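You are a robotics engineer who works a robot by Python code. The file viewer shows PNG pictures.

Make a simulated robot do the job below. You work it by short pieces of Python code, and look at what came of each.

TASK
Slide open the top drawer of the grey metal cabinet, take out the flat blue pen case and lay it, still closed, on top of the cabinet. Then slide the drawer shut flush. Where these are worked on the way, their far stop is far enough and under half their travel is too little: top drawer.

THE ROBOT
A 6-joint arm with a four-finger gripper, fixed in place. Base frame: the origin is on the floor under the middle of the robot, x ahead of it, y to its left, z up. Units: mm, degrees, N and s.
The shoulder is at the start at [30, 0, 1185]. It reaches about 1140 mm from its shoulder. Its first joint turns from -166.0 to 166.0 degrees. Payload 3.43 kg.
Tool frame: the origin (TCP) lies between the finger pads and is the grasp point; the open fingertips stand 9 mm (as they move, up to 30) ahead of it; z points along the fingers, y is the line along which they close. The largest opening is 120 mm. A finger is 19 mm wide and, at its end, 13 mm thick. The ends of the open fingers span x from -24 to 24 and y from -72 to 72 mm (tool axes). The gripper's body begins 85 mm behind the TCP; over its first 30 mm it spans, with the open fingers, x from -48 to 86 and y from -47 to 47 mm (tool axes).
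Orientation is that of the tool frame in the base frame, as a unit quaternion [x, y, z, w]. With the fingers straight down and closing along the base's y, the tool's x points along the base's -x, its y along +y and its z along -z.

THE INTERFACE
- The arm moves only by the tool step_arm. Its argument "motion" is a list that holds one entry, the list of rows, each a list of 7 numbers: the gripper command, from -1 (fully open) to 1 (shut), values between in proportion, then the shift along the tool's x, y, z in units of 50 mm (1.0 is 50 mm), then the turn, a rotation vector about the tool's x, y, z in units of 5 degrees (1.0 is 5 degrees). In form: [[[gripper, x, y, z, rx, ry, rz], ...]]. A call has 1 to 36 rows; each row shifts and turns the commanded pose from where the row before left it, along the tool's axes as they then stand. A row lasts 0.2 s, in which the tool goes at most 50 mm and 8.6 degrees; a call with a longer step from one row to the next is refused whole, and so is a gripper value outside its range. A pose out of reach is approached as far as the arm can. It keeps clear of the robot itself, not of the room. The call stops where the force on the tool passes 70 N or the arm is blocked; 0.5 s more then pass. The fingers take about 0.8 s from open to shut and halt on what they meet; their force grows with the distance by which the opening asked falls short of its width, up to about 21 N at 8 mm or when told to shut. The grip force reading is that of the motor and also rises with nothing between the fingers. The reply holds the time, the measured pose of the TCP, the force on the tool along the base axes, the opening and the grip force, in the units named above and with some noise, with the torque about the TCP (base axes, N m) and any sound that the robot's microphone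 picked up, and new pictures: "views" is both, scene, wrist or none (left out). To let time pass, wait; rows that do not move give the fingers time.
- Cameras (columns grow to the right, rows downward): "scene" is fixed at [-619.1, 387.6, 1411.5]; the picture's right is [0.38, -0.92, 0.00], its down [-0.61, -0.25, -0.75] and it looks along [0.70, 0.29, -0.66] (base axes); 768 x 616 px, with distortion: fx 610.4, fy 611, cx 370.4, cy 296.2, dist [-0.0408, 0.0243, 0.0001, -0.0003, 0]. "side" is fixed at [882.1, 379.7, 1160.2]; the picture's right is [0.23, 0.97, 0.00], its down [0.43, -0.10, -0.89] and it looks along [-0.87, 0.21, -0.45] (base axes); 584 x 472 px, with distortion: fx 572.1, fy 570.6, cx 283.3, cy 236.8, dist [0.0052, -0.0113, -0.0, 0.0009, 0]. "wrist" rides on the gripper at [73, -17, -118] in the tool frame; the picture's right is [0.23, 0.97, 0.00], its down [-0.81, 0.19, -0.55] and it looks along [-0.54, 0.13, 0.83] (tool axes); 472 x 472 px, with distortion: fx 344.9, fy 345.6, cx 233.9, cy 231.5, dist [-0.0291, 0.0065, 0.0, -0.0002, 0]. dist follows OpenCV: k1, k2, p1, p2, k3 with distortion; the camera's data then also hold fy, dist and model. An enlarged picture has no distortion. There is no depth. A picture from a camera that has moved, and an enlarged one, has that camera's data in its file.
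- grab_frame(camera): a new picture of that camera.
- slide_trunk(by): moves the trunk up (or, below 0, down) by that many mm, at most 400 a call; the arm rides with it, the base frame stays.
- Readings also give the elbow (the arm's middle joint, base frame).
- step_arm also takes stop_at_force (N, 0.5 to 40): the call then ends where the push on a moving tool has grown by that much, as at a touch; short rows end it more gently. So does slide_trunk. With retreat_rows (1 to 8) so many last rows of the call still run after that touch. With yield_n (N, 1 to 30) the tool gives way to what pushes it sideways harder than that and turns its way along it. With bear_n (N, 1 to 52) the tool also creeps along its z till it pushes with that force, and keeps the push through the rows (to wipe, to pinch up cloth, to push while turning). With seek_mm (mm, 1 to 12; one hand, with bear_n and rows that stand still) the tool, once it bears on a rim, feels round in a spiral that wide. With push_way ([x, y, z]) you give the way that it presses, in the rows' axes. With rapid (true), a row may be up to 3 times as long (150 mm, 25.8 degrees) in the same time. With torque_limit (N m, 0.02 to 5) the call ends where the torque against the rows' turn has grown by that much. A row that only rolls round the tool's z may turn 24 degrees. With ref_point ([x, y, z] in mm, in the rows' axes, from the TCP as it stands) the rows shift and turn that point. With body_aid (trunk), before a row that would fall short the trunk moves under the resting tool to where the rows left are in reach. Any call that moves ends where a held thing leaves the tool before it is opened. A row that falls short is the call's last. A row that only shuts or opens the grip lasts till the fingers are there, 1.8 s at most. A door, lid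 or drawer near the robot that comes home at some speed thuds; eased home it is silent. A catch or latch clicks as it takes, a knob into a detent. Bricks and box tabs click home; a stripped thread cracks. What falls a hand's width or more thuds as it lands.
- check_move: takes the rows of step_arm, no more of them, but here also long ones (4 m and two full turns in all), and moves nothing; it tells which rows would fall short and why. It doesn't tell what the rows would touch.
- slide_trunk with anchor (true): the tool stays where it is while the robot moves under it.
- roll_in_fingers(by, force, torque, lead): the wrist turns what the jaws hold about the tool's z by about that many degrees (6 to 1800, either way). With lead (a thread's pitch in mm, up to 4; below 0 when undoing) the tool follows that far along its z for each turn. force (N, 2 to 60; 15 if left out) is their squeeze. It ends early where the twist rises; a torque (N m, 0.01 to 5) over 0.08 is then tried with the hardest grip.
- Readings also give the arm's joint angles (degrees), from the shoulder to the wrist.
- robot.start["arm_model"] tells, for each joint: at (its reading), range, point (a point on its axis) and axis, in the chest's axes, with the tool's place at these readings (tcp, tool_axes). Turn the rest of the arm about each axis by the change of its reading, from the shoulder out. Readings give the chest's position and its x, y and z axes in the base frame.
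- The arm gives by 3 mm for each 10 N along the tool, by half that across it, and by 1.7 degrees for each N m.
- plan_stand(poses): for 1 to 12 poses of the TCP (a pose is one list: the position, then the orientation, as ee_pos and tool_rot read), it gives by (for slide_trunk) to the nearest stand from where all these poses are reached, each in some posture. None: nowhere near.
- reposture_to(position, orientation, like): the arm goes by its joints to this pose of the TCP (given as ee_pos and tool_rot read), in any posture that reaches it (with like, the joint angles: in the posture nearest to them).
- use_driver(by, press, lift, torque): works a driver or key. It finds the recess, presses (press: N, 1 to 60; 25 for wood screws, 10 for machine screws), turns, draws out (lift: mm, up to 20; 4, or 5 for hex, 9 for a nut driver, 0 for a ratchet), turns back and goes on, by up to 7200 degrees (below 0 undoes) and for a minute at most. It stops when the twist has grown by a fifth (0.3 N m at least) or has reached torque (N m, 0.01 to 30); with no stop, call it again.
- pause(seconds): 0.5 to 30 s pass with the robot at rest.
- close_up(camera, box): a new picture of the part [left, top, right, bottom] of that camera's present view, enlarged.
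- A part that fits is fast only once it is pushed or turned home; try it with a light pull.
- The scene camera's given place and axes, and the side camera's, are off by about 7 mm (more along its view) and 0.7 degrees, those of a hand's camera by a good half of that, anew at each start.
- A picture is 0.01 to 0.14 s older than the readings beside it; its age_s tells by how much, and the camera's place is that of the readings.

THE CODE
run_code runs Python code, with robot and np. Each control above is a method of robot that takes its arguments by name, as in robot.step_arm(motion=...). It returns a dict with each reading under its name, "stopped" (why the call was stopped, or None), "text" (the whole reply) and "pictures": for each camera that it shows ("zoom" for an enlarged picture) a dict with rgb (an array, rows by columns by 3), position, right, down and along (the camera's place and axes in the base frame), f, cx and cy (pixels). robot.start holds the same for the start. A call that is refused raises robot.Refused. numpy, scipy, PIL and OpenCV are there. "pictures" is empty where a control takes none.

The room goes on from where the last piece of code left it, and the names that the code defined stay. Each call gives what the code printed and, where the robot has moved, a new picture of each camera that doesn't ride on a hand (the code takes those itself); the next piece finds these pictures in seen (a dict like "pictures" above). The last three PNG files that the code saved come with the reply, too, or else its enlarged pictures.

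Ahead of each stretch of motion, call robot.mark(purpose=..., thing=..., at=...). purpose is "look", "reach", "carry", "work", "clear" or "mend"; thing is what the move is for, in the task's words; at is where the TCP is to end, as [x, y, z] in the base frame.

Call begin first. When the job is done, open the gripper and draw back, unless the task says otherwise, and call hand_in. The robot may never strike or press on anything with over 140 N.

Request:
begin()

```text
The code runs in /workdir/runs/start0.
t: 0.0
ee_pos: [-216.6, 621.1, 920.4]
tool_rot: [0.0, 1.0, -0.001, 0.001]
ft_force: [0.5, 0.1, -0.8]
torque: [0.0, -0.02, 0.01]
grip_width: 119.6
gripper_force: 0.0
joint angles: [-111.7, 49.1, 0.0, 139.4, -0.1, 89.9, 111.7]
elbow: [-86.3, 293.2, 1458.4]
trunk travel left (down, up): [-172.0, 368.0]
chest position: [-1.2, 4.4, 1185.7]
chest axes: [[1.0, -0.0002, 0.0009], [0.0002, 1.0, -0.0038], [-0.0009, 0.0038, 1.0]]
at 0 s; pictures: scene, side
```

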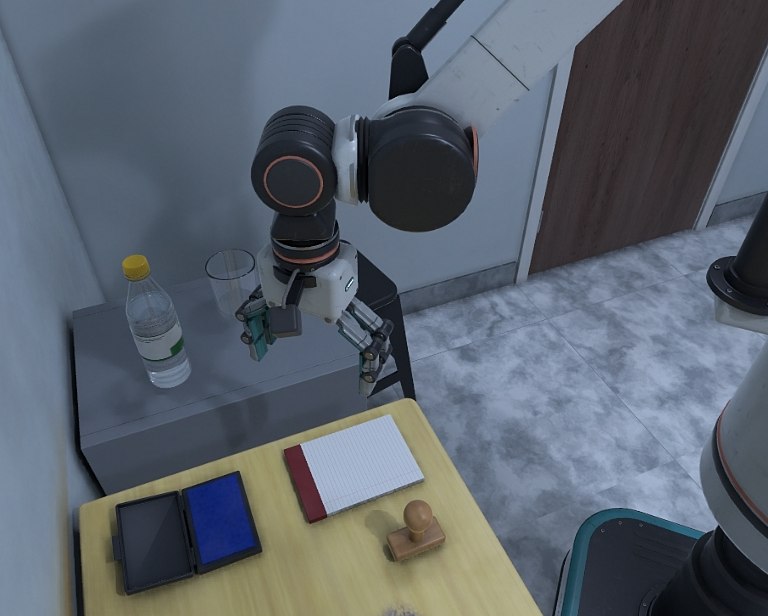

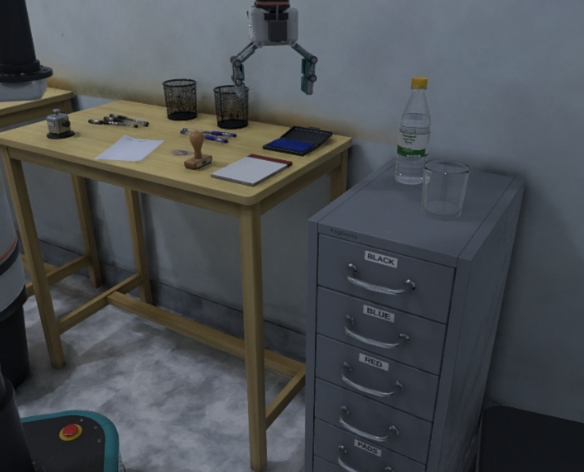

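```python
import pprint
s=robot.start
for k,v in s.items():
    if k!='pictures': print(k, v)
for k,p in s['pictures'].items():
    print(k,{a:b for a,b in p.items() if a!='rgb'})
from PIL import Image
w=robot.grab_frame(camera='wrist')
print(w['text'])
p=w['pictures']['wrist']; print({a:b for a,b in p.items() if a!='rgb'})
Image.fromarray(p['rgb']).save('w0.png')
z=robot.close_up(camera='side',box=[290,150,540,400])
print({a:b for a,b in z['pictures']['zoom'].items() if a!='rgb'})
Image.fromarray(z['pictures']['zoom']['rgb']).save('z0.png')
z2=robot.close_up(camera='scene',box=[50,220,430,520])
Image.fromarray(z2['pictures']['zoom']['rgb']).save('z1.png')
```

```text
stopped None
text t: 0.0
ee_pos: [-216.6, 621.1, 920.4]
tool_rot: [0.0, 1.0, -0.001, 0.001]
ft_force: [0.5, 0.1, -0.8]
torque: [0.0, -0.02, 0.01]
grip_width: 119.6
gripper_force: 0.0
joint angles: [-111.7, 49.1, 0.0, 139.4, -0.1, 89.9, 111.7]
elbow: [-86.3, 293.2, 1458.4]
trunk travel left (down, up): [-172.0, 368.0]
chest position: [-1.2, 4.4, 1185.7]
chest axes: [[1.0, -0.0002, 0.0009], [0.0002, 1.0, -0.0038], [-0.0009, 0.0038, 1.0]]
t 0.0
ee_pos [-216.6, 621.1, 920.4]
tool_rot [0.0, 1.0, -0.001, 0.001]
ft_force [0.5, 0.1, -0.8]
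torque [0.0, -0.02, 0.01]
grip_width 119.6
gripper_force 0.0
joint angles [-111.7, 49.1, 0.0, 139.4, -0.1, 89.9, 111.7]
elbow [-86.3, 293.2, 1458.4]
trunk travel left (down, up) [-172.0, 368.0]
chest position [-1.2, 4.4, 1185.7]
chest axes [[1.0, -0.0002, 0.0009], [0.0002, 1.0, -0.0038], [-0.0009, 0.0038, 1.0]]
arm_model {'at': [-111.73, 49.08, 0.0, 139.44, -0.13, 89.89, 111.72], 'range': [[-164.0, 164.0], [-52.0, 84.0], [0.0, 0.0], [28.0, 167.0], [-164.0, 164.0], [-115.0, 115.0], [-172.0, 172.0]], 'point': [[30.9, -3.8, -174.3], [31.1, -4.5, 0.7], [-3.8, 82.8, 82.8], [-85.1, 286.5, 274.4], [-177.8, 519.5, -16.4], [-214.8, 612.4, -16.0], [-214.8, 612.9, -81.0]], 'axis': [[-0.0009, 0.0038, -1.0], [0.0, 0.0, 0.0], [0.0, 0.0, 0.0], [0.0, 0.0, 0.0], [-0.3703, 0.9289, 0.0038], [-0.9289, -0.3703, -0.0029], [0.0006, 0.0064, -1.0]], 'slides': [False, False, False, False, False, False, False], 'tcp': [-214.7, 614.0, -259.0], 'tool_axes': [[-1.0, -0.0002, -0.0006], [-0.0003, 1.0, 0.0064], [0.0006, 0.0064, -1.0]]}
scene {'position': array([-619.1,  387.6, 1411.5]), 'right': array([ 0.3843, -0.9232,  0.    ]), 'down': array([-0.6065, -0.2525, -0.7539]), 'along': array([ 0.696 ,  0.2897, -0.657 ]), 'f': 610.4, 'cx': 370.4, 'cy': 296.2, 'fy': 611.0, 'dist': array([-0.0408,  0.0243,  0.0001, -0.0003,  0.    ]), 'model': 'radial', 'age_s': 0.091}
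wrist {'position': array([-290.1,  604. , 1035.9]), 'right': array([-2.292e-01,  9.734e-01, -5.000e-04]), 'down': array([0.8103, 0.191 , 0.5539]), 'along': array([ 0.5393,  0.1265, -0.8326]), 'f': 344.9, 'cx': 233.9, 'cy': 231.5, 'fy': 345.6, 'dist': array([-0.0291,  0.0065,  0.    , -0.0002,  0.    ]), 'model': 'radial', 'age_s': 0.023}
side {'position': array([ 882.1,  379.7, 1160.2]), 'right': array([0.2336, 0.9723, 0.    ]), 'down': array([ 0.4348, -0.1045, -0.8944]), 'along': array([-0.8697,  0.2089, -0.4472]), 'f': 572.1, 'cx': 283.3, 'cy': 236.8, 'fy': 570.6, 'dist': array([ 0.0052, -0.0113, -0.    ,  0.0009,  0.    ]), 'model': 'radial', 'age_s': 0.071}
taken
{'position': array([-290.1,  604. , 1035.9]), 'right': array([-2.292e-01,  9.734e-01, -5.000e-04]), 'down': array([0.8103, 0.191 , 0.5539]), 'along': array([ 0.5393,  0.1265, -0.8326]), 'f': 344.9, 'cx': 233.9, 'cy': 231.5, 'fy': 345.6, 'dist': array([-0.0291,  0.0065,  0.    , -0.0002,  0.    ]), 'model': 'radial', 'age_s': 0.023}
{'position': array([ 882.1,  379.7, 1160.2]), 'right': array([0.2336, 0.9723, 0.    ]), 'down': array([ 0.4348, -0.1045, -0.8944]), 'along': array([-0.8697,  0.2089, -0.4472]), 'f': 1084.3, 'cx': 42.8, 'cy': 164.8, 'age_s': 0.071}
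at 0 s; pictures: w0.png, z0.png, z1.png
```

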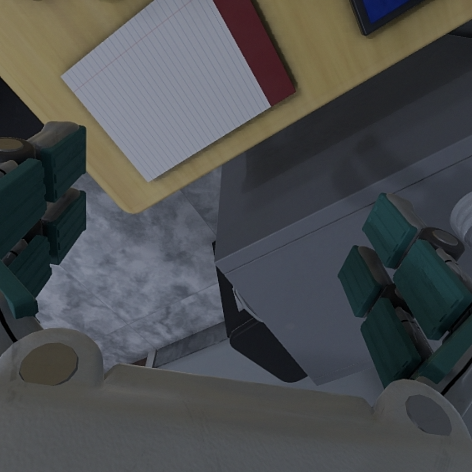

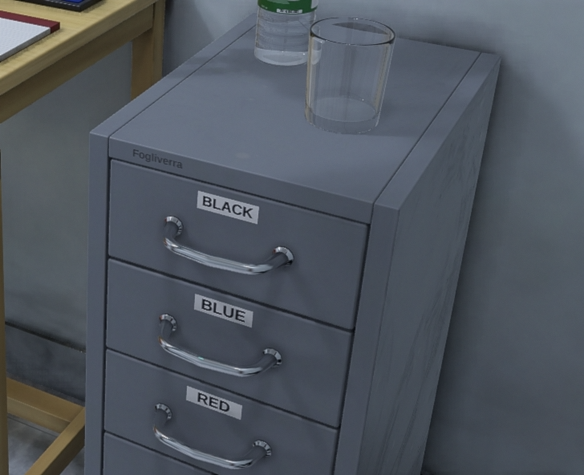

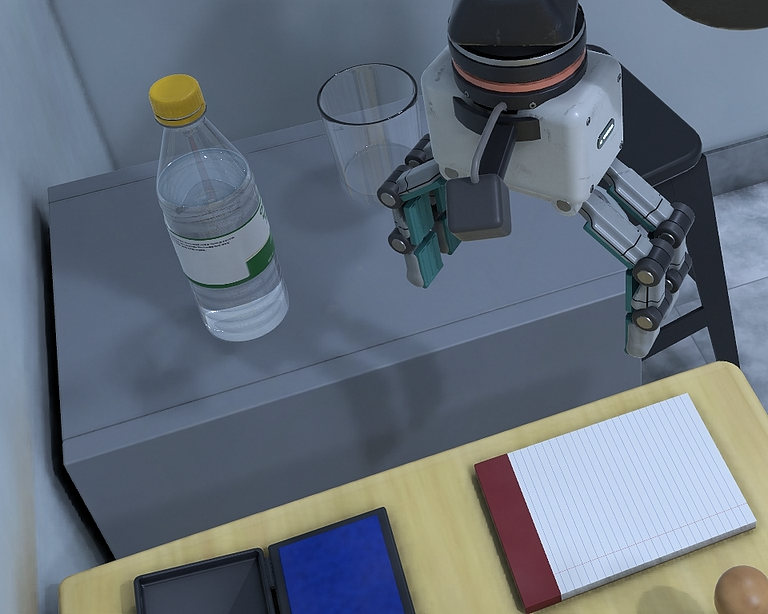

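```python
import cv2
from scipy.spatial.transform import Rotation as Rot
def ray(p,uv):
    K=np.array([[p['f'],0,p['cx']],[0,p.get('fy',p['f']),p['cy']],[0,0,1.]])
    d=np.array(p.get('dist',np.zeros(5)),float)
    x,y=cv2.undistortPoints(np.array([[uv]],float),K,d)[0,0]
    r=np.array(p['along'])+x*np.array(p['right'])+y*np.array(p['down'])
    return np.array(p['position'],float), r/np.linalg.norm(r)
def tri(*obs):
    A=np.zeros((3,3));b=np.zeros(3);rs=[ray(*o) for o in obs]
    for o,r in rs:
        M=np.eye(3)-np.outer(r,r);A+=M;b+=M@o
    X=np.linalg.solve(A,b)
    return X.round(1),[round(float(np.linalg.norm(np.cross(X-o,r))),1) for o,r in rs]
def onz(p,uv,z):
    o,r=ray(p,uv);return (o+r*(z-o[2])/r[2])
def onplane(p,uv,P0,n):
    o,r=ray(p,uv);return o+r*((np.array(P0)-o)@n)/(r@n)
def proj(p,X):
    d=np.array(X,float)-p['position'];z=d@p['along'];x=d@p['right']/z;y=d@p['down']/z
    k=p.get('dist',np.zeros(5));r2=x*x+y*y;s=1+k[0]*r2+k[1]*r2*r2
    xd=x*s+2*k[2]*x*y+k[3]*(r2+2*x*x);yd=y*s+k[2]*(r2+2*y*y)+2*k[3]*x*y
    return np.array([p['cx']+p['f']*xd,p['cy']+p.get('fy',p['f'])*yd])
def zoom(cam,box,name):
    p=robot.close_up(camera=cam,box=box)['pictures']['zoom']
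    Image.fromarray(p['rgb']).save(name);return p
SC=s['pictures']['scene'];SD=s['pictures']['side'];W0=p
Z0=z['pictures']['zoom'];Z1=z2['pictures']['zoom']
print('FL',tri((Z0,(89,132)),(W0,(216,261))))
print('BR',tri((Z0,(501,56)),(Z1,(48,188))))
print('cap',tri((SD,(420,79)),(Z1,(176,90))))
print('glass rim',tri((Z0,(352,32)),(Z1,(367,94))))
print('table corner',tri((SD,(250,200)),(SC,(411,398)),(W0,(131,213))))
print('pad corner',tri((SD,(250,185)),(SC,(390,415)),(W0,(148,181))))
ZH=zoom('side',[335,235,435,315],'zh.png')
ZW=zoom('wrist',[190,230,330,390],'zw.png')
```

```text
FL (array([-37.4, 644.1, 717.2]), [2.6, 2.6])
BR (array([-113.6, 1147.3,  720.6]), [3.8, 3.8])
cap (array([-165.6,  904.8,  933.8]), [2.7, 2.7])
glass rim (array([  2.8, 890.5, 812.2]), [2.0, 2.0])
table corner (array([-94.1, 546.7, 743.5]), [3.3, 3.6, 4.6])
pad corner (array([-140.4,  559.2,  755.1]), [0.5, 2.7, 2.5])
at 0 s; pictures: zh.png, zw.png
```

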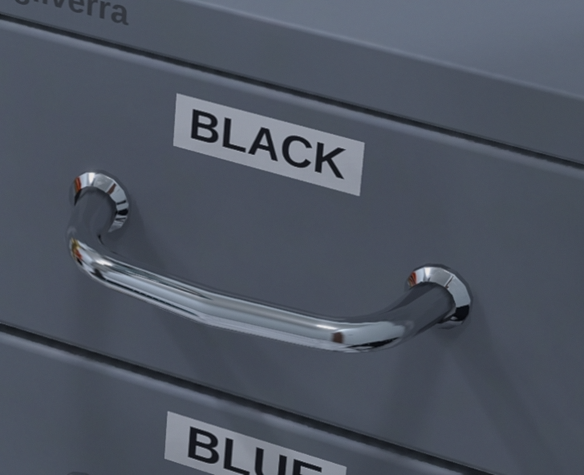

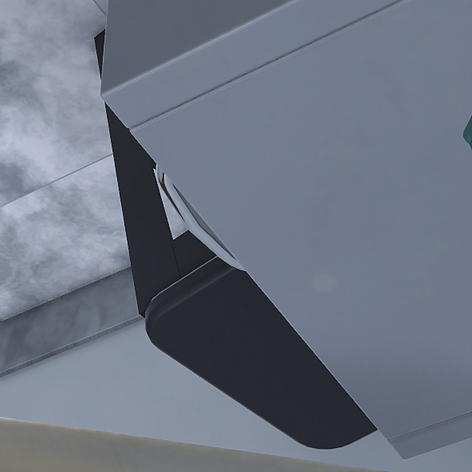

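```python
print('FR',tri((Z0,(398,209)),(ZW,(402,458))))
print('FRin',tri((Z0,(374,203)),(ZW,(391,442))))
print('FLin',tri((Z0,(108,137)),(ZW,(130,128))))
print('FL',tri((Z0,(89,132)),(ZW,(102,95))))
for zz in (712,718,724):
    print(zz)
    for n,pp,uv in [('FL',Z0,(89,132)),('FR',Z0,(398,209)),('BR',Z0,(501,56)),('FLw',ZW,(102,95)),('FRw',ZW,(402,458)),('BRs',Z1,(48,188)),('BLs',Z1,(64,464)),('Ls',Z1,(624,292)),('Lw',W0,(470,125))]:
        print(n,onz(pp,uv,zz).round(1))
```

```text
FR (array([176.3, 852.6, 717.4]), [4.2, 4.2])
FRin (array([161.6, 839.6, 718. ]), [2.8, 2.8])
FLin (array([-20.7, 657.9, 717.7]), [3.0, 3.0])
FL (array([-35.5, 643.2, 718.1]), [3.0, 3.0])
712
FL [-49.1 650.1 712. ]
FR [163.5 864.5 712. ]
BR [-139.3 1170.   712. ]
FLw [-31.7 640.9 712. ]
FRw [179.7 851.5 712. ]
BRs [-109.9 1151.2  712. ]
BLs [-321.8  940.   712. ]
Ls [-31.5 652.4 712. ]
Lw [-249.4  843.3  712. ]
718
FL [-36.6 646.5 718. ]
FR [173.1 858.  718. ]
BR [-125.6 1159.4  718. ]
FLw [-36.5 640.2 718. ]
FRw [171.  846.9 718. ]
BRs [-114.3 1144.6  718. ]
BLs [-324.4  935.3  718. ]
Ls [-36.5 650.1 718. ]
Lw [-250.1  838.8  718. ]
724
FL [-24.2 642.9 724. ]
FR [182.7 851.5 724. ]
BR [-112.  1148.8  724. ]
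FLw [-41.3 639.5 724. ]
FRw [162.3 842.3 724. ]
BRs [-118.7 1138.1  724. ]
BLs [-326.9  930.6  724. ]
Ls [-41.6 647.9 724. ]
Lw [-250.9  834.4  724. ]
at 0 s; pictures: none, as the robot has not moved
```

```python
ang=np.radians(45.0)
U=np.array([np.cos(ang),np.sin(ang),0]);N=np.array([np.sin(ang),-np.cos(ang),0]);Z=np.array([0,0,1.])
C0=np.array([68,749.5,0.])
def cab(X): d=np.array(X)-C0; return np.array([d@U,d@N,d[2]]).round(1)
def wor(u,n,z): return C0+u*U+n*N+z*Z
P0=onz(Z0,(89,132),718)
for n,pp,uv in [('footL',ZH,(100,203)),('footR',ZH,(438,297)),('dTL',Z0,(110,158)),('dTR',Z0,(369,225)),('dBL',Z0,(108,257)),('dBR',Z0,(354,331)),('d2BL',Z0,(106,349)),('d2BR',Z0,(339,429)),('f2L',Z0,(168,323)),('f2R',Z0,(272,358))]:
    print(n,cab(onplane(pp,uv,P0,N)))
zf=onplane(ZH,(100,203),P0,N)[2]
for uv in [(88,255),(140,286),(215,312),(290,329),(350,336)]:
    print(cab(onz(ZH,uv,zf)))
for uv in [(160,175),(175,205),(200,235),(235,265)]:
    print('w',cab(onz(ZW,uv,zf)))
print('glass',cab([2.8,890.5,812]),'bottle',cab([-165.6,904.8,933]),'table',cab([-94,547,743]), 'tcp',cab(s['ee_pos']))
print('stool',tri((Z1,(700,150)),(ZW,(325,447))), [cab(onz(ZW,uv,450)) for uv in [(147,320),(320,447)]],cab(onz(SD,(484,406),450)))
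```

```text
footL [-52.4  -1.1 641. ]
footR [ 57.7  -1.1 641.9]
dTL [-123.    -1.1  696. ]
dTR [129.7  -1.1 696.7]
dBL [-121.8   -1.1  584.3]
dBR [130.9  -1.1 586.8]
d2BL [-120.7   -1.1  470.6]
d2BR [131.1  -1.1 473.9]
f2L [-51.5  -1.1 529.1]
f2R [ 58.7  -1.1 528.7]
[-41.9  29.6 641. ]
[-20.8  37.8 641. ]
[  4.3  39.8 641. ]
[ 26.8  37.  641. ]
[ 43.1  31.5 641. ]
w [-40.4  44.4 641. ]
w [-17.5  49.  641. ]
w [  9.4  49.2 641. ]
w [ 40.6  44.5 641. ]
glass [  53.6 -145.8  812. ] bottle [ -55.4 -275.   933. ] table [-257.7   28.6  743. ] tcp [-292.  -110.5  920.4]
stool (array([-277.1,  557.7, 1060.5]), [50.7, 50.7]) [array([252.8, 238.8, 450. ]), array([502.1, 194.8, 450. ])] [215.    6.7 450. ]
at 0 s; pictures: none, as the robot has not moved
```

```python
from scipy.spatial.transform import Slerp
last=dict(s)
def pose(): return np.array(last['ee_pos'],float),Rot.from_quat(last['tool_rot'])
def rows_from(ps,Rs,gs,p0=None,R0=None):
    if p0 is None: p0,R0=pose()
    rows=[]
    for p_,R_,g in zip(ps,Rs,gs):
        d=R0.inv().apply(np.array(p_)-p0)/50; r=np.degrees((R0.inv()*R_).as_rotvec())/5
        rows.append([float(g),*map(float,d),*map(float,r)]);p0,R0=np.array(p_),R_
    return rows
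def G(w): return 1-2*w/120
def bez(P,t):
    P=[np.array(x,float) for x in P]
    while len(P)>1: P=[(1-t)*a+t*b for a,b in zip(P[:-1],P[1:])]
    return P[0]
def ease(t): return 0.35*t+0.65*(3*t*t-2*t**3)
def curve(ctrl,R1,g0,g1,n,rot=(0,1),grp=(0,1),p0=None,R0=None):
    if p0 is None: p0,R0=pose()
    T=np.linspace(0,1,400);pts=np.array([bez([p0]+list(ctrl),t) for t in T])
    L=np.r_[0,np.cumsum(np.linalg.norm(np.diff(pts,axis=0),axis=1))];L/=L[-1]
    sl=Slerp([0,1],Rot.concatenate([R0,R1]));ps=[];Rs=[];gs=[]
    for i in range(1,n+1):
        e=ease(i/n)
        ps.append(np.array([np.interp(e,L,pts[:,k]) for k in range(3)]))
        Rs.append(sl(float(np.clip((e-rot[0])/(rot[1]-rot[0]),0,1))))
        gs.append(g0+(g1-g0)*float(np.clip((e-grp[0])/(grp[1]-grp[0]),0,1)))
    return ps,Rs,gs
def stats(rows):
    a=np.array(rows);return (np.linalg.norm(a[:,1:4],axis=1).max()*50).round(1),(np.linalg.norm(a[:,4:],axis=1).max()*5).round(1)
def step(rows,**k):
    global last
    r=robot.step_arm(motion=[rows],**k);last=r
    print(r['text']);print('cab',cab(r['ee_pos']),'stopped',r['stopped']);return r
def Rtilt(a):
    a=np.radians(a);zz=-N*np.cos(a)-Z*np.sin(a);x=-U;y=np.cross(zz,x)
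    return Rot.from_matrix(np.c_[x,y,zz])
RH=Rtilt(30);zH=RH.apply([0,0,1])
bar=wor(3,40,641)
pre=bar-zH*75
ps,Rs,gs=curve([wor(-130,120,920),pre-zH*90+Z*30,pre],RH,-1,G(44),20)
rows=rows_from(ps,Rs,gs);print(stats(rows))
for q in ps: print(cab(q))
print(robot.check_move(motion=[rows])['text'])
q=list(RH.as_quat());qd=list(Rtilt(90).as_quat())
print(robot.plan_stand(poses=[list(bar-zH*14)+q,list(bar-zH*14+N*320)+q,list(bar-zH*70+N*320)+q,list(wor(0,150,615))+qd,list(wor(0,150,850))+qd,list(wor(0,-55,750))+qd])['text'])
```

```text
(np.float64(34.0), np.float64(4.9))
[-285.4 -101.1  920.3]
[-276.1  -88.2  919.8]
[-264.2  -72.1  918.7]
[-250.   -53.5  916.6]
[-233.7  -32.9  913.2]
[-215.5  -10.9  908.1]
[-195.7   11.8  900.9]
[-174.5   34.6  891.5]
[-152.4   56.8  879.6]
[-129.7   77.6  865. ]
[-107.    96.3  847.9]
[-84.8 112.2 828.5]
[-63.8 124.6 807. ]
[-44.6 132.9 784.1]
[-28.1 136.6 760.6]
[-14.8 135.5 737.7]
[ -5.4 130.2 716.9]
[1.000e-01 1.219e+02 6.997e+02]
[  2.5 112.7 686.9]
[  3.  105.  678.5]
would fall short: row 1, 2, 3, 4, 5, 6, 7, 8, 9, 10, 11, 12, 13, 14, 15, 16, 17, 18 (row 1: the arm would meet the robot's body; short by 10.0 mm and 1.0 degrees; the last pose is in reach with the trunk moved by -150.0 mm; with body_aid the robot looks for a place from which the rows are in reach)
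by: None
at 0 s; pictures: scene, side
```

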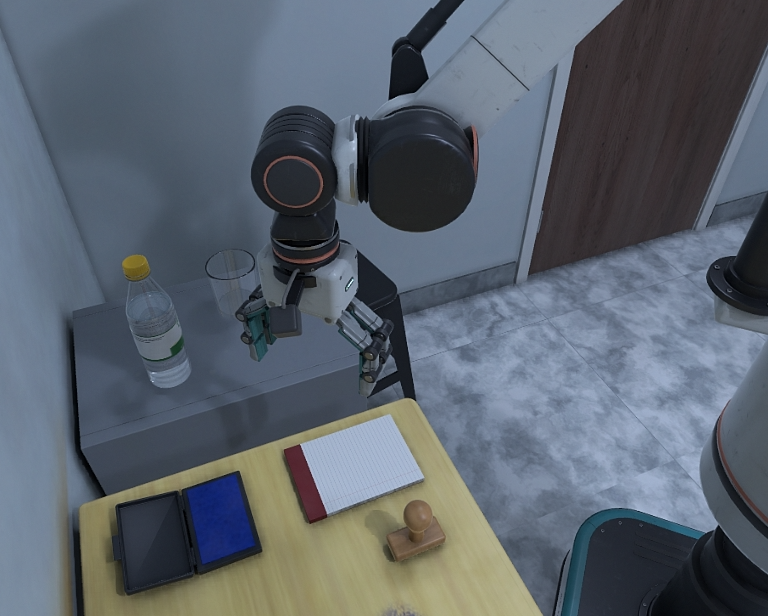

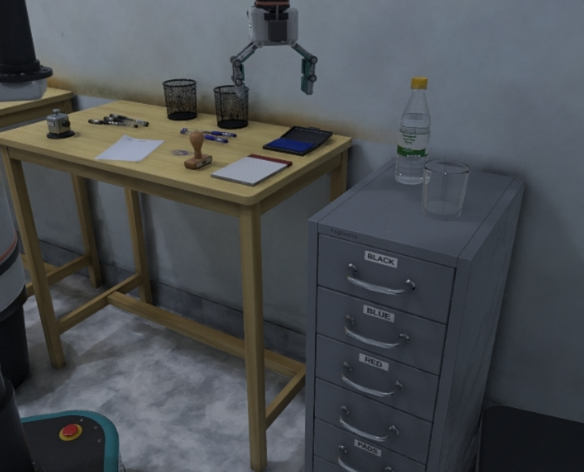

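```python
p0,R0=pose()
def chk(ps,Rs):
    rows=rows_from(ps,Rs,[-1]*len(ps))
    return robot.check_move(motion=[rows])['text']
for name,d in [('+x',[50,0,0]),('-x',[-50,0,0]),('+y',[0,50,0]),('-y',[0,-50,0]),('up',[0,0,50]),('down',[0,0,-50])]:
    print(name,chk([p0+np.array(d)],[R0]))
for name,d in [('rx',[10,0,0]),('-rx',[-10,0,0]),('ry',[0,10,0]),('-ry',[0,-10,0]),('rz',[0,0,10]),('-rz',[0,0,-10])]:
    print(name,chk([p0],[Rot.from_rotvec(d,degrees=True)*R0]))
for a in (0,15,30,45,60,75,90):
    R_=Rtilt(a);zz=R_.apply([0,0,1]);out=[]
    for pull in (0,100,200,250,300,350):
        out.append(robot.plan_stand(poses=[list(bar-zz*14+N*pull)+list(R_.as_quat())])['text'])
    print(a,out)
```

```text
+x would fall short: row 1 (row 1: the arm would meet the robot's body; short by 48.0 mm and 0.0 degrees; no clear posture reaches the last pose from here; it does with the tool turned by [0.0, -15.0, 0.0] degrees about the base axes; with body_aid the robot looks for a place from which the rows are in reach)
-x every row is in reach
+y would fall short: row 1 (row 1: the arm would meet the robot's body; short by 43.0 mm and 0.0 degrees; no clear posture reaches the last pose from here; it does with the tool turned by [15.0, 0.0, 0.0] degrees about the base axes; with body_aid the robot looks for a place from which the rows are in reach)
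-y would fall short: row 1 (row 1: the arm would meet the robot's body; short by 47.0 mm and 0.0 degrees; the last pose is in reach with the trunk moved by 50.0 mm; with body_aid the robot looks for a place from which the rows are in reach)
up would fall short: row 1 (row 1: the arm would meet the robot's body; short by 49.0 mm and 0.0 degrees; the last pose is in reach with the trunk moved by 50.0 mm; with body_aid the robot looks for a place from which the rows are in reach)
down every row is in reach
rx would fall short: row 1 (row 1: the arm would meet the robot's body; short by 0.0 mm and 9.0 degrees; the last pose is in reach with the trunk moved by 50.0 mm; with body_aid the robot looks for a place from which the rows are in reach)
-rx would fall short: row 1 (row 1: the arm would meet the robot's body; short by 0.0 mm and 8.0 degrees; no clear posture reaches the last pose from here; it does with the tool turned by [11.0, -10.0, 2.0] degrees about the base axes; with body_aid the robot looks for a place from which the rows are in reach)
ry would fall short: row 1 (row 1: the arm would meet the robot's body; short by 0.0 mm and 9.0 degrees; no clear posture reaches the last pose from here; it does with the tool turned by [0.0, -15.0, 0.0] degrees about the base axes; with body_aid the robot looks for a place from which the rows are in reach)
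-ry every row is in reach
rz every row is in reach
-rz every row is in reach
0 ['by: None', 'by: None', 'by: None', 'by: None', 'by: None', 'by: None']
15 ['by: None', 'by: None', 'by: None', 'by: None', 'by: None', 'by: None']
30 ['by: -100.0', 'by: None', 'by: None', 'by: None', 'by: None', 'by: None']
45 ['by: -100.0', 'by: -100.0', 'by: None', 'by: None', 'by: None', 'by: None']
60 ['by: -100.0', 'by: 0.0', 'by: -100.0', 'by: None', 'by: None', 'by: None']
75 ['by: -100.0', 'by: 0.0', 'by: -100.0', 'by: -100.0', 'by: -100.0', 'by: -100.0']
90 ['by: -100.0', 'by: 0.0', 'by: 0.0', 'by: 0.0', 'by: -100.0', 'by: -100.0']
at 0 s; pictures: scene, side
```

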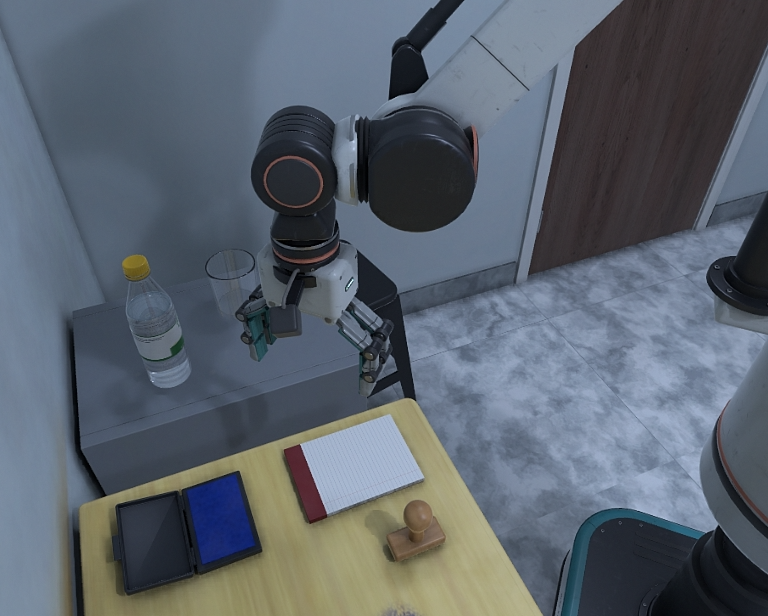

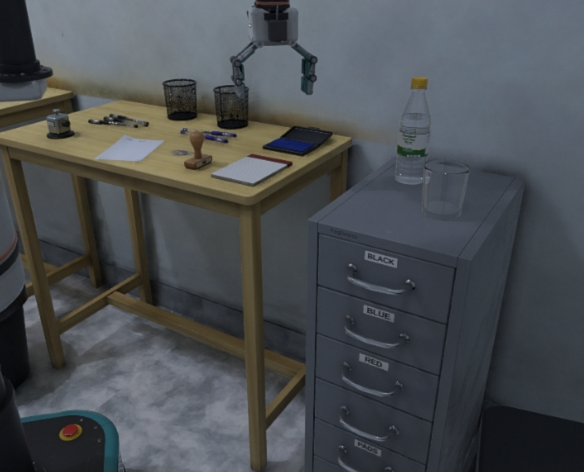

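```python
import time
t0=time.time()
RD=Rtilt(90);qd=list(RD.as_quat())
for zz in (920,860,800,740,680,620):
    print('z',zz)
    for rad in (500,580,665,750):
        out=[]
        for th in (115,110,105,100,95,90,80,70,60):
            P=[30+rad*np.cos(np.radians(th)),rad*np.sin(np.radians(th)),zz]
            out.append(robot.plan_stand(poses=[P+qd])['by'])
        print('  r',rad,out)
print(time.time()-t0)
```

```text
z 920
  r 500 [None, None, None, None, None, None, None, 0.0, 0.0]
  r 580 [100.0, None, None, None, 100.0, 100.0, 0.0, 0.0, 0.0]
  r 665 [0.0, None, None, None, 0.0, 0.0, 0.0, 0.0, 0.0]
  r 750 [0.0, None, None, None, 0.0, 0.0, 0.0, 0.0, 0.0]
z 860
  r 500 [0.0, None, None, None, None, 0.0, 0.0, 0.0, 0.0]
  r 580 [0.0, None, None, None, 0.0, 0.0, 0.0, 0.0, 0.0]
  r 665 [0.0, None, None, None, 0.0, 0.0, 0.0, 0.0, 0.0]
  r 750 [0.0, None, None, None, 0.0, 0.0, 0.0, 0.0, 0.0]
z 800
  r 500 [None, None, None, None, None, None, -100.0, -100.0, -100.0]
  r 580 [0.0, None, None, None, 0.0, 0.0, 0.0, 0.0, 0.0]
  r 665 [0.0, None, None, None, 0.0, 0.0, 0.0, 0.0, 0.0]
  r 750 [-100.0, None, None, None, -100.0, -100.0, -100.0, -100.0, -100.0]
z 740
  r 500 [None, None, None, None, None, None, None, None, None]
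  r 580 [0.0, None, None, None, 0.0, 0.0, 0.0, 0.0, 0.0]
  r 665 [0.0, None, None, None, 0.0, 0.0, 0.0, 0.0, 0.0]
  r 750 [-100.0, None, None, None, -100.0, -100.0, -100.0, -100.0, -100.0]
z 680
  r 500 [None, None, None, None, None, None, None, None, None]
  r 580 [-100.0, None, None, None, -100.0, -100.0, -100.0, -100.0, -100.0]
  r 665 [0.0, None, None, None, 0.0, 0.0, 0.0, 0.0, 0.0]
  r 750 [-100.0, None, None, None, -100.0, -100.0, -100.0, -100.0, -100.0]
z 620
  r 500 [None, None, None, None, None, None, None, None, None]
  r 580 [-100.0, None, None, None, -100.0, -100.0, -100.0, -100.0, -100.0]
  r 665 [-100.0, None, None, None, -100.0, -100.0, -100.0, -100.0, -100.0]
  r 750 [-100.0, None, None, None, -100.0, -100.0, -100.0, -100.0, -100.0]
28.43427562713623
at 0 s; pictures: scene, side
```

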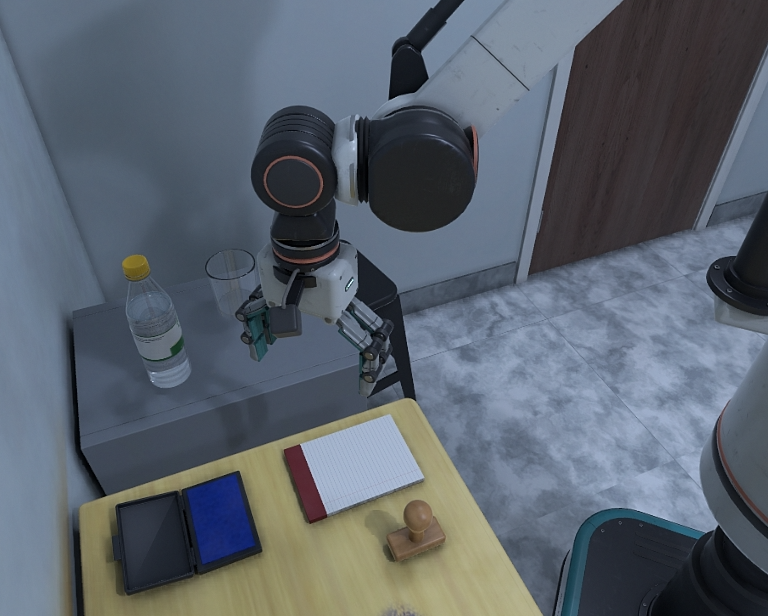

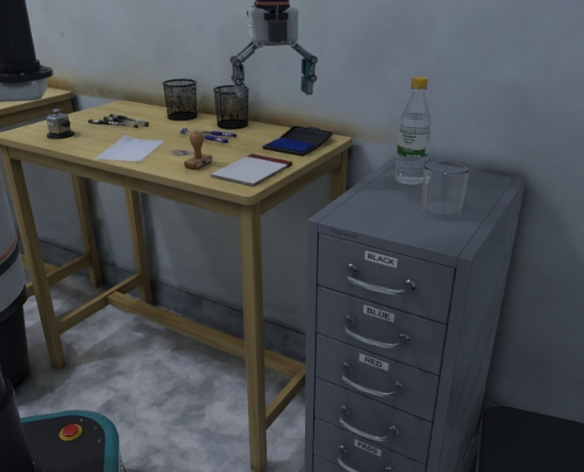

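```python
SH=np.array([30,0,1186.])
def fk2(j2,j4): 
    j2,j4=np.radians([j2,j4]);return 415.5*np.sin(j2)+384*np.sin(j4)+100, SH[2]+415.5*np.cos(j2)+384*np.cos(j4)-245
print(fk2(49.08,139.44))
def pol(rad,th,zz): return np.array([30+rad*np.cos(np.radians(th)),rad*np.sin(np.radians(th)),zz])
for j2 in (20,35,50,60,70,80):
    for j4 in (80,100,120,140,160):
        rad,zz=fk2(j2,j4)
        ths=[120,114,112,110,108,106,104,102,100,98,96,92]
        ps=[pol(668,120,920)]+[pol(rad,t,zz) for t in ths]
        print(j2,j4,round(rad),round(zz),chk(ps,[R0]*len(ps))[:150])
```

```text
(np.float64(663.6558268977544), np.float64(921.4198459601816))
20 80 620 1398 would fall short: row 2, 3, 4, 5, 6, 7, 8, 9, 10, 11, 12, 13 (row 2: the arm would meet the robot's body; short by 421.0 mm and 0.0 degrees; no clear 
20 100 620 1265 would fall short: row 2, 3, 4, 5, 6, 7, 8, 9, 10, 11, 12, 13 (row 2: the arm would meet the robot's body; short by 291.0 mm and 0.0 degrees; the last 
20 120 575 1139 would fall short: row 2, 3, 4, 5, 6, 7, 8, 9, 10, 11, 12, 13 (row 2: the arm would meet the robot's body; short by 190.0 mm and 0.0 degrees; the last 
20 140 489 1037 would fall short: row 2, 3, 4, 5, 6, 7, 8, 9, 10, 11, 12, 13 (row 2: the arm would meet the robot's body; short by 165.0 mm and 0.0 degrees; no clear 
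20 160 373 971 would fall short: row 2, 3, 4, 5, 6, 7, 8, 9, 10, 11, 12, 13 (row 2: the arm would meet the robot's body; short by 235.0 mm and 0.0 degrees; no clear 
35 80 716 1348 would fall short: row 2, 3, 4, 5, 6, 7, 8, 9, 10, 11, 12, 13 (row 2: the arm would meet the robot's body; short by 356.0 mm and 0.0 degrees; the last 
35 100 716 1215 would fall short: row 2, 3, 4, 5, 6, 7, 8, 9, 10, 11, 12, 13 (row 2: the arm would meet the robot's body; short by 216.0 mm and 0.0 degrees; the last 
35 120 671 1089 would fall short: row 2, 3, 4, 5, 6, 7, 8, 9, 10, 11, 12, 13 (row 2: the arm would meet the robot's body; short by 103.0 mm and 0.0 degrees; the last 
35 140 585 987 would fall short: row 2, 3, 4, 5, 6, 7, 8, 9, 10, 11, 12, 13 (row 2: the arm would meet the robot's body; short by 60.0 mm and 0.0 degrees; the last p
35 160 470 921 would fall short: row 2, 3, 4, 5, 6, 7, 8, 9, 10, 11, 12, 13 (row 2: the arm would meet the robot's body; short by 120.0 mm and 0.0 degrees; no clear 
50 80 796 1275 would fall short: row 2, 3, 4, 5, 6, 7, 8, 9, 10, 11, 12, 13 (row 2: the arm would meet the robot's body; short by 243.0 mm and 0.0 degrees; another p
50 100 796 1141 would fall short: row 5, 6, 7, 8, 9, 10, 11, 12, 13 (row 5: the arm would meet the robot's body; short by 21.0 mm and 0.0 degrees; another posture of 
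50 120 751 1016 would fall short: row 5, 6, 7, 8, 9, 10, 11, 12, 13 (row 5: the arm would meet the robot's body; short by 19.0 mm and 0.0 degrees; another posture of 
50 140 665 914 would fall short: row 5, 6, 7, 8, 9, 10, 11, 12, 13 (row 5: the arm would meet the robot's body; short by 16.0 mm and 0.0 degrees; another posture of 
50 160 550 847 would fall short: row 5, 6, 7, 8, 9, 10, 11, 12, 13 (row 5: the arm would meet the robot's body; short by 15.0 mm and 0.0 degrees; another posture of 
60 80 838 1215 would fall short: row 5, 6, 7, 8, 9, 10, 11, 12, 13 (row 5: the arm would meet the robot's body; short by 21.0 mm and 0.0 degrees; another posture of 
60 100 838 1082 would fall short: row 5, 6, 7, 8, 9, 10, 11, 12, 13 (row 5: the arm would meet the robot's body; short by 21.0 mm and 0.0 degrees; another posture of 
60 120 792 957 would fall short: row 5, 6, 7, 8, 9, 10, 11, 12, 13 (row 5: the arm would meet the robot's body; short by 20.0 mm and 0.0 degrees; another posture of 
60 140 707 855 would fall short: row 5, 6, 7, 8, 9, 10, 11, 12, 13 (row 5: the arm would meet the robot's body; short by 17.0 mm and 0.0 degrees; another posture of 
60 160 591 788 would fall short: row 5, 6, 7, 8, 9, 10, 11, 12, 13 (row 5: the arm would meet the robot's body; short by 15.0 mm and 0.0 degrees; another posture of 
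70 80 869 1150 would fall short: row 5, 6, 7, 8, 9, 10, 11, 12, 13 (row 5: the arm would meet the robot's body; short by 21.0 mm and 0.0 degrees; another posture of 
70 100 869 1016 would fall short: row 5, 6, 7, 8, 9, 10, 11, 12, 13 (row 5: the arm would meet the robot's body; short by 21.0 mm and 0.0 degrees; another posture of 
70 120 823 891 would fall short: row 5, 6, 7, 8, 9, 10, 11, 12, 13 (row 5: the arm would meet the robot's body; short by 20.0 mm and 0.0 degrees; another posture of 
70 140 737 789 would fall short: row 5, 6, 7, 8, 9, 10, 11, 12, 13 (row 5: the arm would meet the robot's body; short by 18.0 mm and 0.0 degrees; another posture of 
70 160 622 722 would fall short: row 5, 6, 7, 8, 9, 10, 11, 12, 13 (row 5: the arm would meet the robot's body; short by 16.0 mm and 0.0 degrees; another posture of 
80 80 887 1080 would fall short: row 5, 6, 7, 8, 9, 10, 11, 12, 13 (row 5: the arm would meet the robot's body; short by 22.0 mm and 0.0 degrees; another posture of 
80 100 887 946 would fall short: row 5, 6, 7, 8, 9, 10, 11, 12, 13 (row 5: the arm would meet the robot's body; short by 22.0 mm and 0.0 degrees; another posture of 
80 120 842 821 would fall short: row 5, 6, 7, 8, 9, 10, 11, 12, 13 (row 5: the arm would meet the robot's body; short by 21.0 mm and 0.0 degrees; another posture of 
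80 140 756 719 would fall short: row 5, 6, 7, 8, 9, 10, 11, 12, 13 (row 5: the arm would meet the robot's body; short by 18.0 mm and 0.0 degrees; another posture of 
80 160 641 652 would fall short: row 5, 6, 7, 8, 9, 10, 11, 12, 13 (row 5: the arm would meet the robot's body; short by 17.0 mm and 0.0 degrees; another posture of
at 0 s; pictures: scene, side
```

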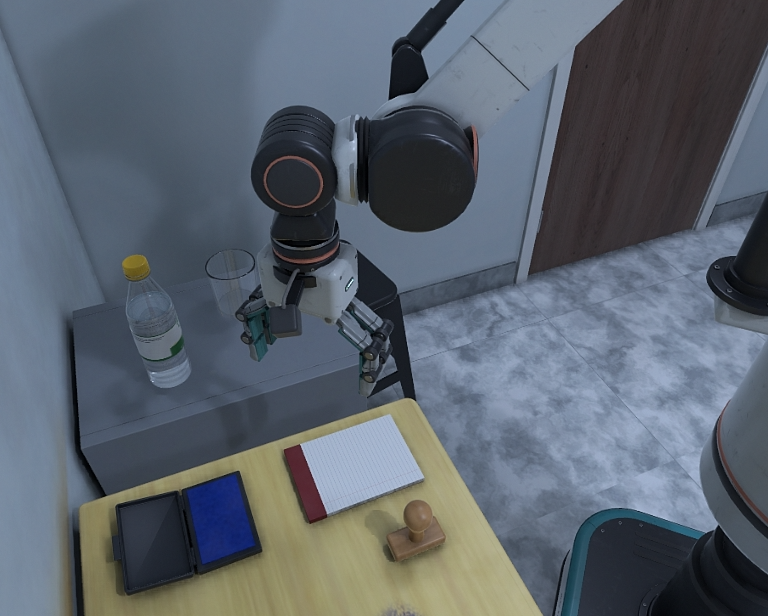

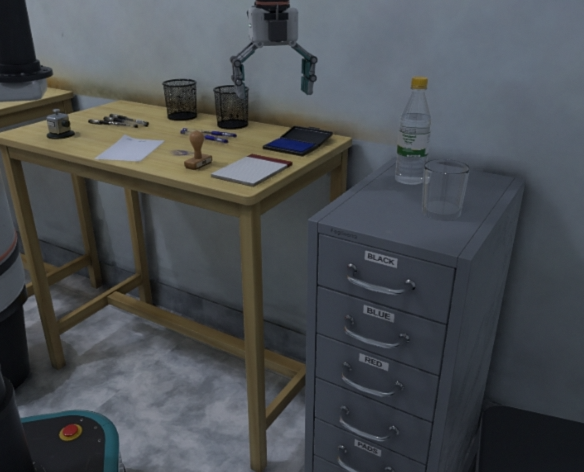

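```python
print(chk([pol(665,80,900)],[R0]))
def ik(P,R_,tr):
    M=R_.as_matrix();wc=np.array(P)-243*M[:,2];d=wc-np.array([30,0,1186+tr])
    th=np.arctan2(d[1],d[0]);r=np.hypot(d[0],d[1])-100;h=d[2]+17;D=np.hypot(r,h);a=np.arctan2(r,h)
    h=d[2];D=np.hypot(r,h);a=np.arctan2(r,h)
    A=np.arccos((415.5**2+D*D-384**2)/(2*415.5*D));B=np.arccos((384**2+D*D-415.5**2)/(2*384*D))
    er=np.array([np.cos(th),np.sin(th),0]);et=np.array([-np.sin(th),np.cos(th),0]);zt=M[:,2]
    j6=np.arccos(zt@er);j5=np.arctan2(zt@et,-zt[2])
    ax6=np.cross(er,zt);ax6/=np.linalg.norm(ax6)
    j7=np.arctan2(np.cross(ax6,M[:,1])@zt,ax6@M[:,1])
    return np.degrees([-th,a-A,0,a+B,j5,j6,j7]).round(1)
print(ik(p0,R0,0))
for tr in (-150,-168):
  for a in (50,60,65):
    R_=Rtilt(a);zz=R_.apply([0,0,1])
    for pull in (0,200,280,340):
        print(tr,a,pull,ik(bar-zz*14+N*pull,R_,tr))
for P in [wor(0,60,610),wor(0,200,610),wor(0,150,800),wor(0,150,880),wor(0,-55,750),wor(-50,-55,750),wor(-50,-55,830)]:
    print(cab(P),ik(P,RD,-165))
print(cab(bar-Rtilt(60).apply([0,0,1])*80+Z*165),ik(bar-Rtilt(60).apply([0,0,1])*80+Z*165,Rtilt(60),0))
```

```text
would fall short: row 1 (row 1: the arm would meet the robot's body; short by 361.0 mm and 0.0 degrees; another posture of the arm reaches the last pose; with body_aid the robot looks for a place from which the rows are in reach)
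[-1.117e+02  4.990e+01  0.000e+00  1.391e+02 -1.000e-01  9.010e+01
  1.117e+02]
-150 50 0 [-73.   68.    0.  157.2  36.5  72.4  22.2]
-150 50 200 [-54.9  65.1   0.  166.2  39.6  83.6   7.6]
-150 50 280 [-46.8  64.9   0.  167.4  40.   88.8   1.4]
-150 50 340 [-40.7  64.9   0.  167.2  39.9  92.8  -3.3]
-150 60 0 [-75.9  65.8   0.  153.2  26.4  75.1  27.4]
-150 60 200 [-58.5  61.9   0.  163.5  29.3  83.3  11.8]
-150 60 280 [-50.6  61.4   0.  165.3  29.9  87.2   4.8]
-150 60 340 [-44.4  61.3   0.  165.6  30.   90.3  -0.5]
-150 65 0 [-77.3  65.2   0.  151.1  21.5  76.9  29.9]
-150 65 200 [-60.4  60.7   0.  162.   24.2  83.5  14. ]
-150 65 280 [-52.6  60.1   0.  164.2  24.8  86.8   6.9]
-150 65 340 [-46.5  59.9   0.  164.8  25.   89.4   1.3]
-168 50 0 [-73.   65.7   0.  156.1  36.5  72.4  22.2]
-168 50 200 [-54.9  62.7   0.  165.   39.6  83.6   7.6]
-168 50 280 [-46.8  62.4   0.  166.1  40.   88.8   1.4]
-168 50 340 [-40.7  62.4   0.  166.   39.9  92.8  -3.3]
-168 60 0 [-75.9  63.6   0.  152.   26.4  75.1  27.4]
-168 60 200 [-58.5  59.5   0.  162.1  29.3  83.3  11.8]
-168 60 280 [-50.6  58.9   0.  163.9  29.9  87.2   4.8]
-168 60 340 [-44.4  58.8   0.  164.2  30.   90.3  -0.5]
-168 65 0 [-77.3  63.    0.  150.   21.5  76.9  29.9]
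-168 65 200 [-60.4  58.3   0.  160.7  24.2  83.5  14. ]
-168 65 280 [-52.6  57.6   0.  162.7  24.8  86.8   6.9]
-168 65 340 [-46.5  57.4   0.  163.4  25.   89.4   1.3]
[  0.  60. 610.] [-83.5  69.6   0.  144.6   0.   90.   38.5]
[ -0. 200. 610.] [-73.6  64.2   0.  155.4   0.   90.   28.6]
[  0. 150. 800.] [-77.4  44.4   0.  135.7   0.   90.   32.4]
[  0. 150. 880.] [-77.4  37.2   0.  126.6   0.   90.   32.4]
[ -0. -55. 750.] [-90.1  63.1   0.  124.2   0.   90.   45.1]
[-50. -55. 750.] [-92.8  59.    0.  129.1   0.   90.   47.8]
[-50. -55. 830.] [-92.8  52.1   0.  121.9   0.   90.   47.8]
[  3.   80.  875.3] [-73.3  56.    0.  150.1  26.9  76.3  25. ]
at 0 s; pictures: scene, side
```

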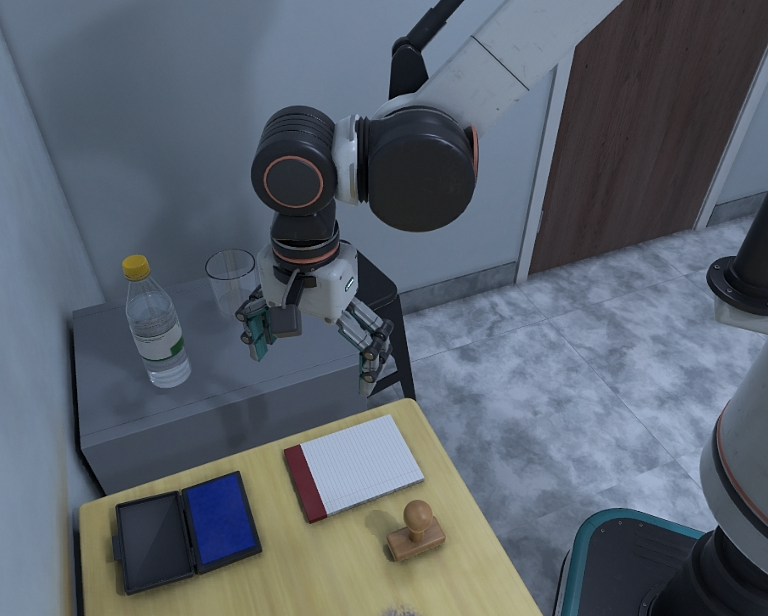

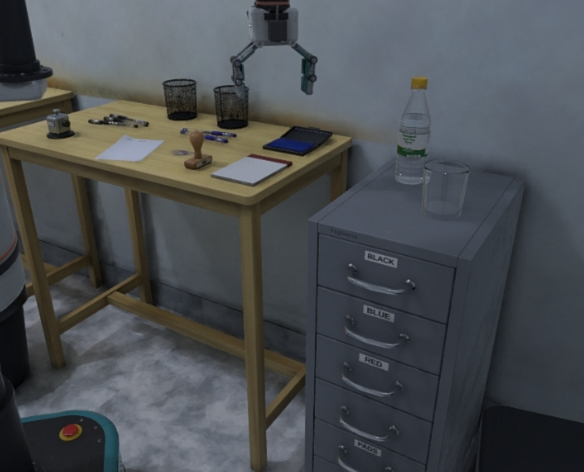

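```python
RH=Rtilt(60);zH=RH.apply([0,0,1])
pre=bar-zH*100
tgt=pre+Z*160
like=ik(tgt,RH,0);print(cab(tgt),like)
robot.mark(purpose='reach',thing='top drawer handle',at=[float(x) for x in (bar-zH*14)])
try:
    r=robot.reposture_to(position=[float(x) for x in tgt],orientation=[float(x) for x in RH.as_quat()],like=[float(x) for x in like]);last=r
    print(r['text'])
except robot.Refused as e: print('refused',e)
```

```text
[  3.   90.  887.6] [-72.5  54.2   0.  149.6  27.1  76.6  24.3]
refused it found no way there; nothing moved
at 0 s; pictures: scene, side
```

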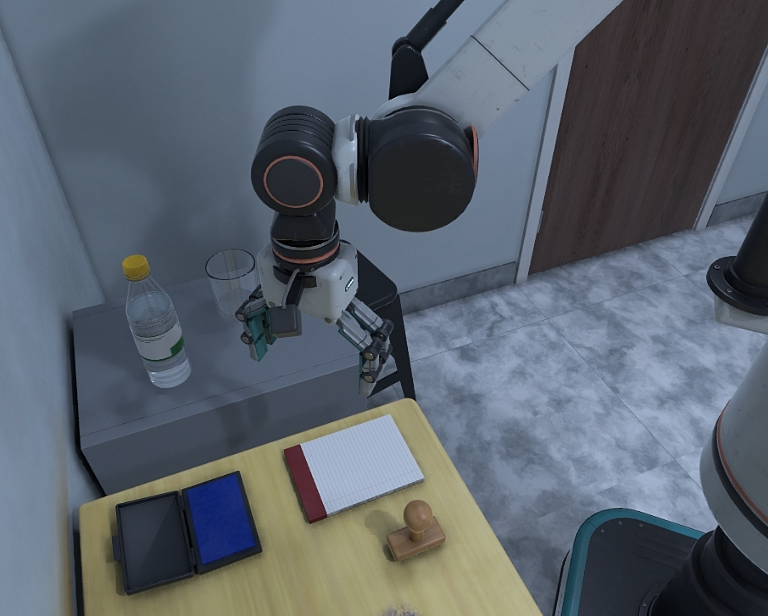

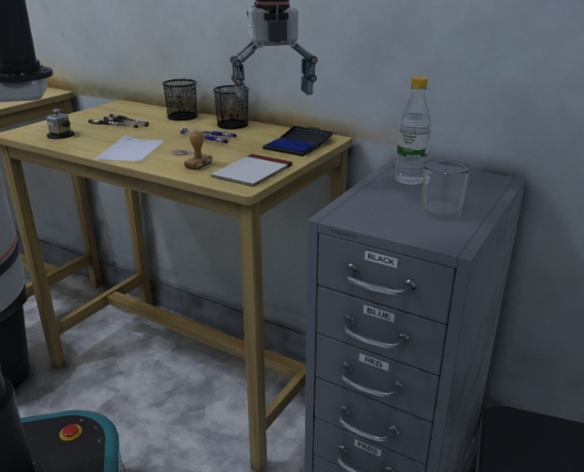

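```python
for zz in (500,560,1000,1100,1200,1300,1400,1500,1600):
    for rad in (665,780,860):
        out=[]
        for th in (110,105,100,97):
            out.append(robot.plan_stand(poses=[list(pol(rad,th,zz))+qd])['by'])
        print('z',zz,'r',rad,out)
for th in (111.5,111,110,108,106,104,102,100,99,98,97,96):
    print(th,chk([pol(700,th,860)],[R0]))
```

```text
z 500 r 665 [None, None, None, None]
z 500 r 780 [None, None, None, None]
z 500 r 860 [None, None, None, None]
z 560 r 665 [None, None, None, None]
z 560 r 780 [None, None, None, None]
z 560 r 860 [None, None, None, None]
z 1000 r 665 [None, None, None, None]
z 1000 r 780 [None, None, None, None]
z 1000 r 860 [None, None, None, None]
z 1100 r 665 [None, None, None, None]
z 1100 r 780 [None, None, None, None]
z 1100 r 860 [None, None, None, None]
z 1200 r 665 [None, None, None, None]
z 1200 r 780 [None, None, None, None]
z 1200 r 860 [None, None, None, None]
z 1300 r 665 [None, None, None, None]
z 1300 r 780 [None, None, None, None]
z 1300 r 860 [None, None, None, None]
z 1400 r 665 [None, None, None, None]
z 1400 r 780 [None, None, None, None]
z 1400 r 860 [None, None, None, None]
z 1500 r 665 [None, None, None, None]
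z 1500 r 780 [None, None, None, None]
z 1500 r 860 [None, None, None, None]
z 1600 r 665 [None, None, None, None]
z 1600 r 780 [None, None, None, None]
z 1600 r 860 [None, None, None, None]
111.5 every row is in reach
111 would fall short: row 1 (row 1: the arm would meet the robot's body; short by 41.0 mm and 0.0 degrees; no clear posture reaches the last pose from here; it does with the tool turned by [15.0, 0.0, 0.0] degrees about the base axes; with body_aid the robot looks for a place from which the rows are in reach)
110 would fall short: row 1 (row 1: the arm would meet the robot's body; short by 60.0 mm and 0.0 degrees; no clear posture reaches the last pose from here; it does with the tool turned by [15.0, 0.0, 0.0] degrees about the base axes; with body_aid the robot looks for a place from which the rows are in reach)
108 would fall short: row 1 (row 1: the arm would meet the robot's body; short by 76.0 mm and 0.0 degrees; no clear posture reaches the last pose from here; it does with the tool turned by [11.0, -11.0, 0.0] degrees about the base axes; with body_aid the robot looks for a place from which the rows are in reach)
106 would fall short: row 1 (row 1: the arm would meet the robot's body; short by 91.0 mm and 0.0 degrees; no clear posture reaches the last pose from here; it does with the tool turned by [0.0, 30.0, 0.0] degrees about the base axes; with body_aid the robot looks for a place from which the rows are in reach)
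104 would fall short: row 1 (row 1: the arm would meet the robot's body; short by 110.0 mm and 0.0 degrees; no clear posture reaches the last pose from here; it does with the tool turned by [-21.0, 21.0, 0.0] degrees about the base axes; with body_aid the robot looks for a place from which the rows are in reach)
102 would fall short: row 1 (row 1: the arm would meet the robot's body; short by 131.0 mm and 0.0 degrees; no clear posture reaches the last pose from here; it does with the tool turned by [-21.0, 21.0, 0.0] degrees about the base axes; with body_aid the robot looks for a place from which the rows are in reach)
100 would fall short: row 1 (row 1: the arm would meet the robot's body; short by 152.0 mm and 0.0 degrees; no clear posture reaches the last pose from here; it does with the tool turned by [-11.0, 11.0, 0.0] degrees about the base axes; with body_aid the robot looks for a place from which the rows are in reach)
99 would fall short: row 1 (row 1: the arm would meet the robot's body; short by 163.0 mm and 0.0 degrees; no clear posture reaches the last pose from here; it does with the tool turned by [-11.0, 11.0, 0.0] degrees about the base axes; with body_aid the robot looks for a place from which the rows are in reach)
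98 would fall short: row 1 (row 1: the arm would meet the robot's body; short by 174.0 mm and 0.0 degrees; no clear posture reaches the last pose from here; it does with the tool turned by [-11.0, 11.0, 0.0] degrees about the base axes; with body_aid the robot looks for a place from which the rows are in reach)
97 would fall short: row 1 (row 1: the arm would meet the robot's body; short by 184.0 mm and 0.0 degrees; no clear posture reaches the last pose from here; it does with the tool turned by [-15.0, 0.0, 0.0] degrees about the base axes; with body_aid the robot looks for a place from which the rows are in reach)
96 would fall short: row 1 (row 1: the arm would meet the robot's body; short by 195.0 mm and 0.0 degrees; another posture of the arm reaches the last pose; with body_aid the robot looks for a place from which the rows are in reach)
at 0 s; pictures: scene, side
```

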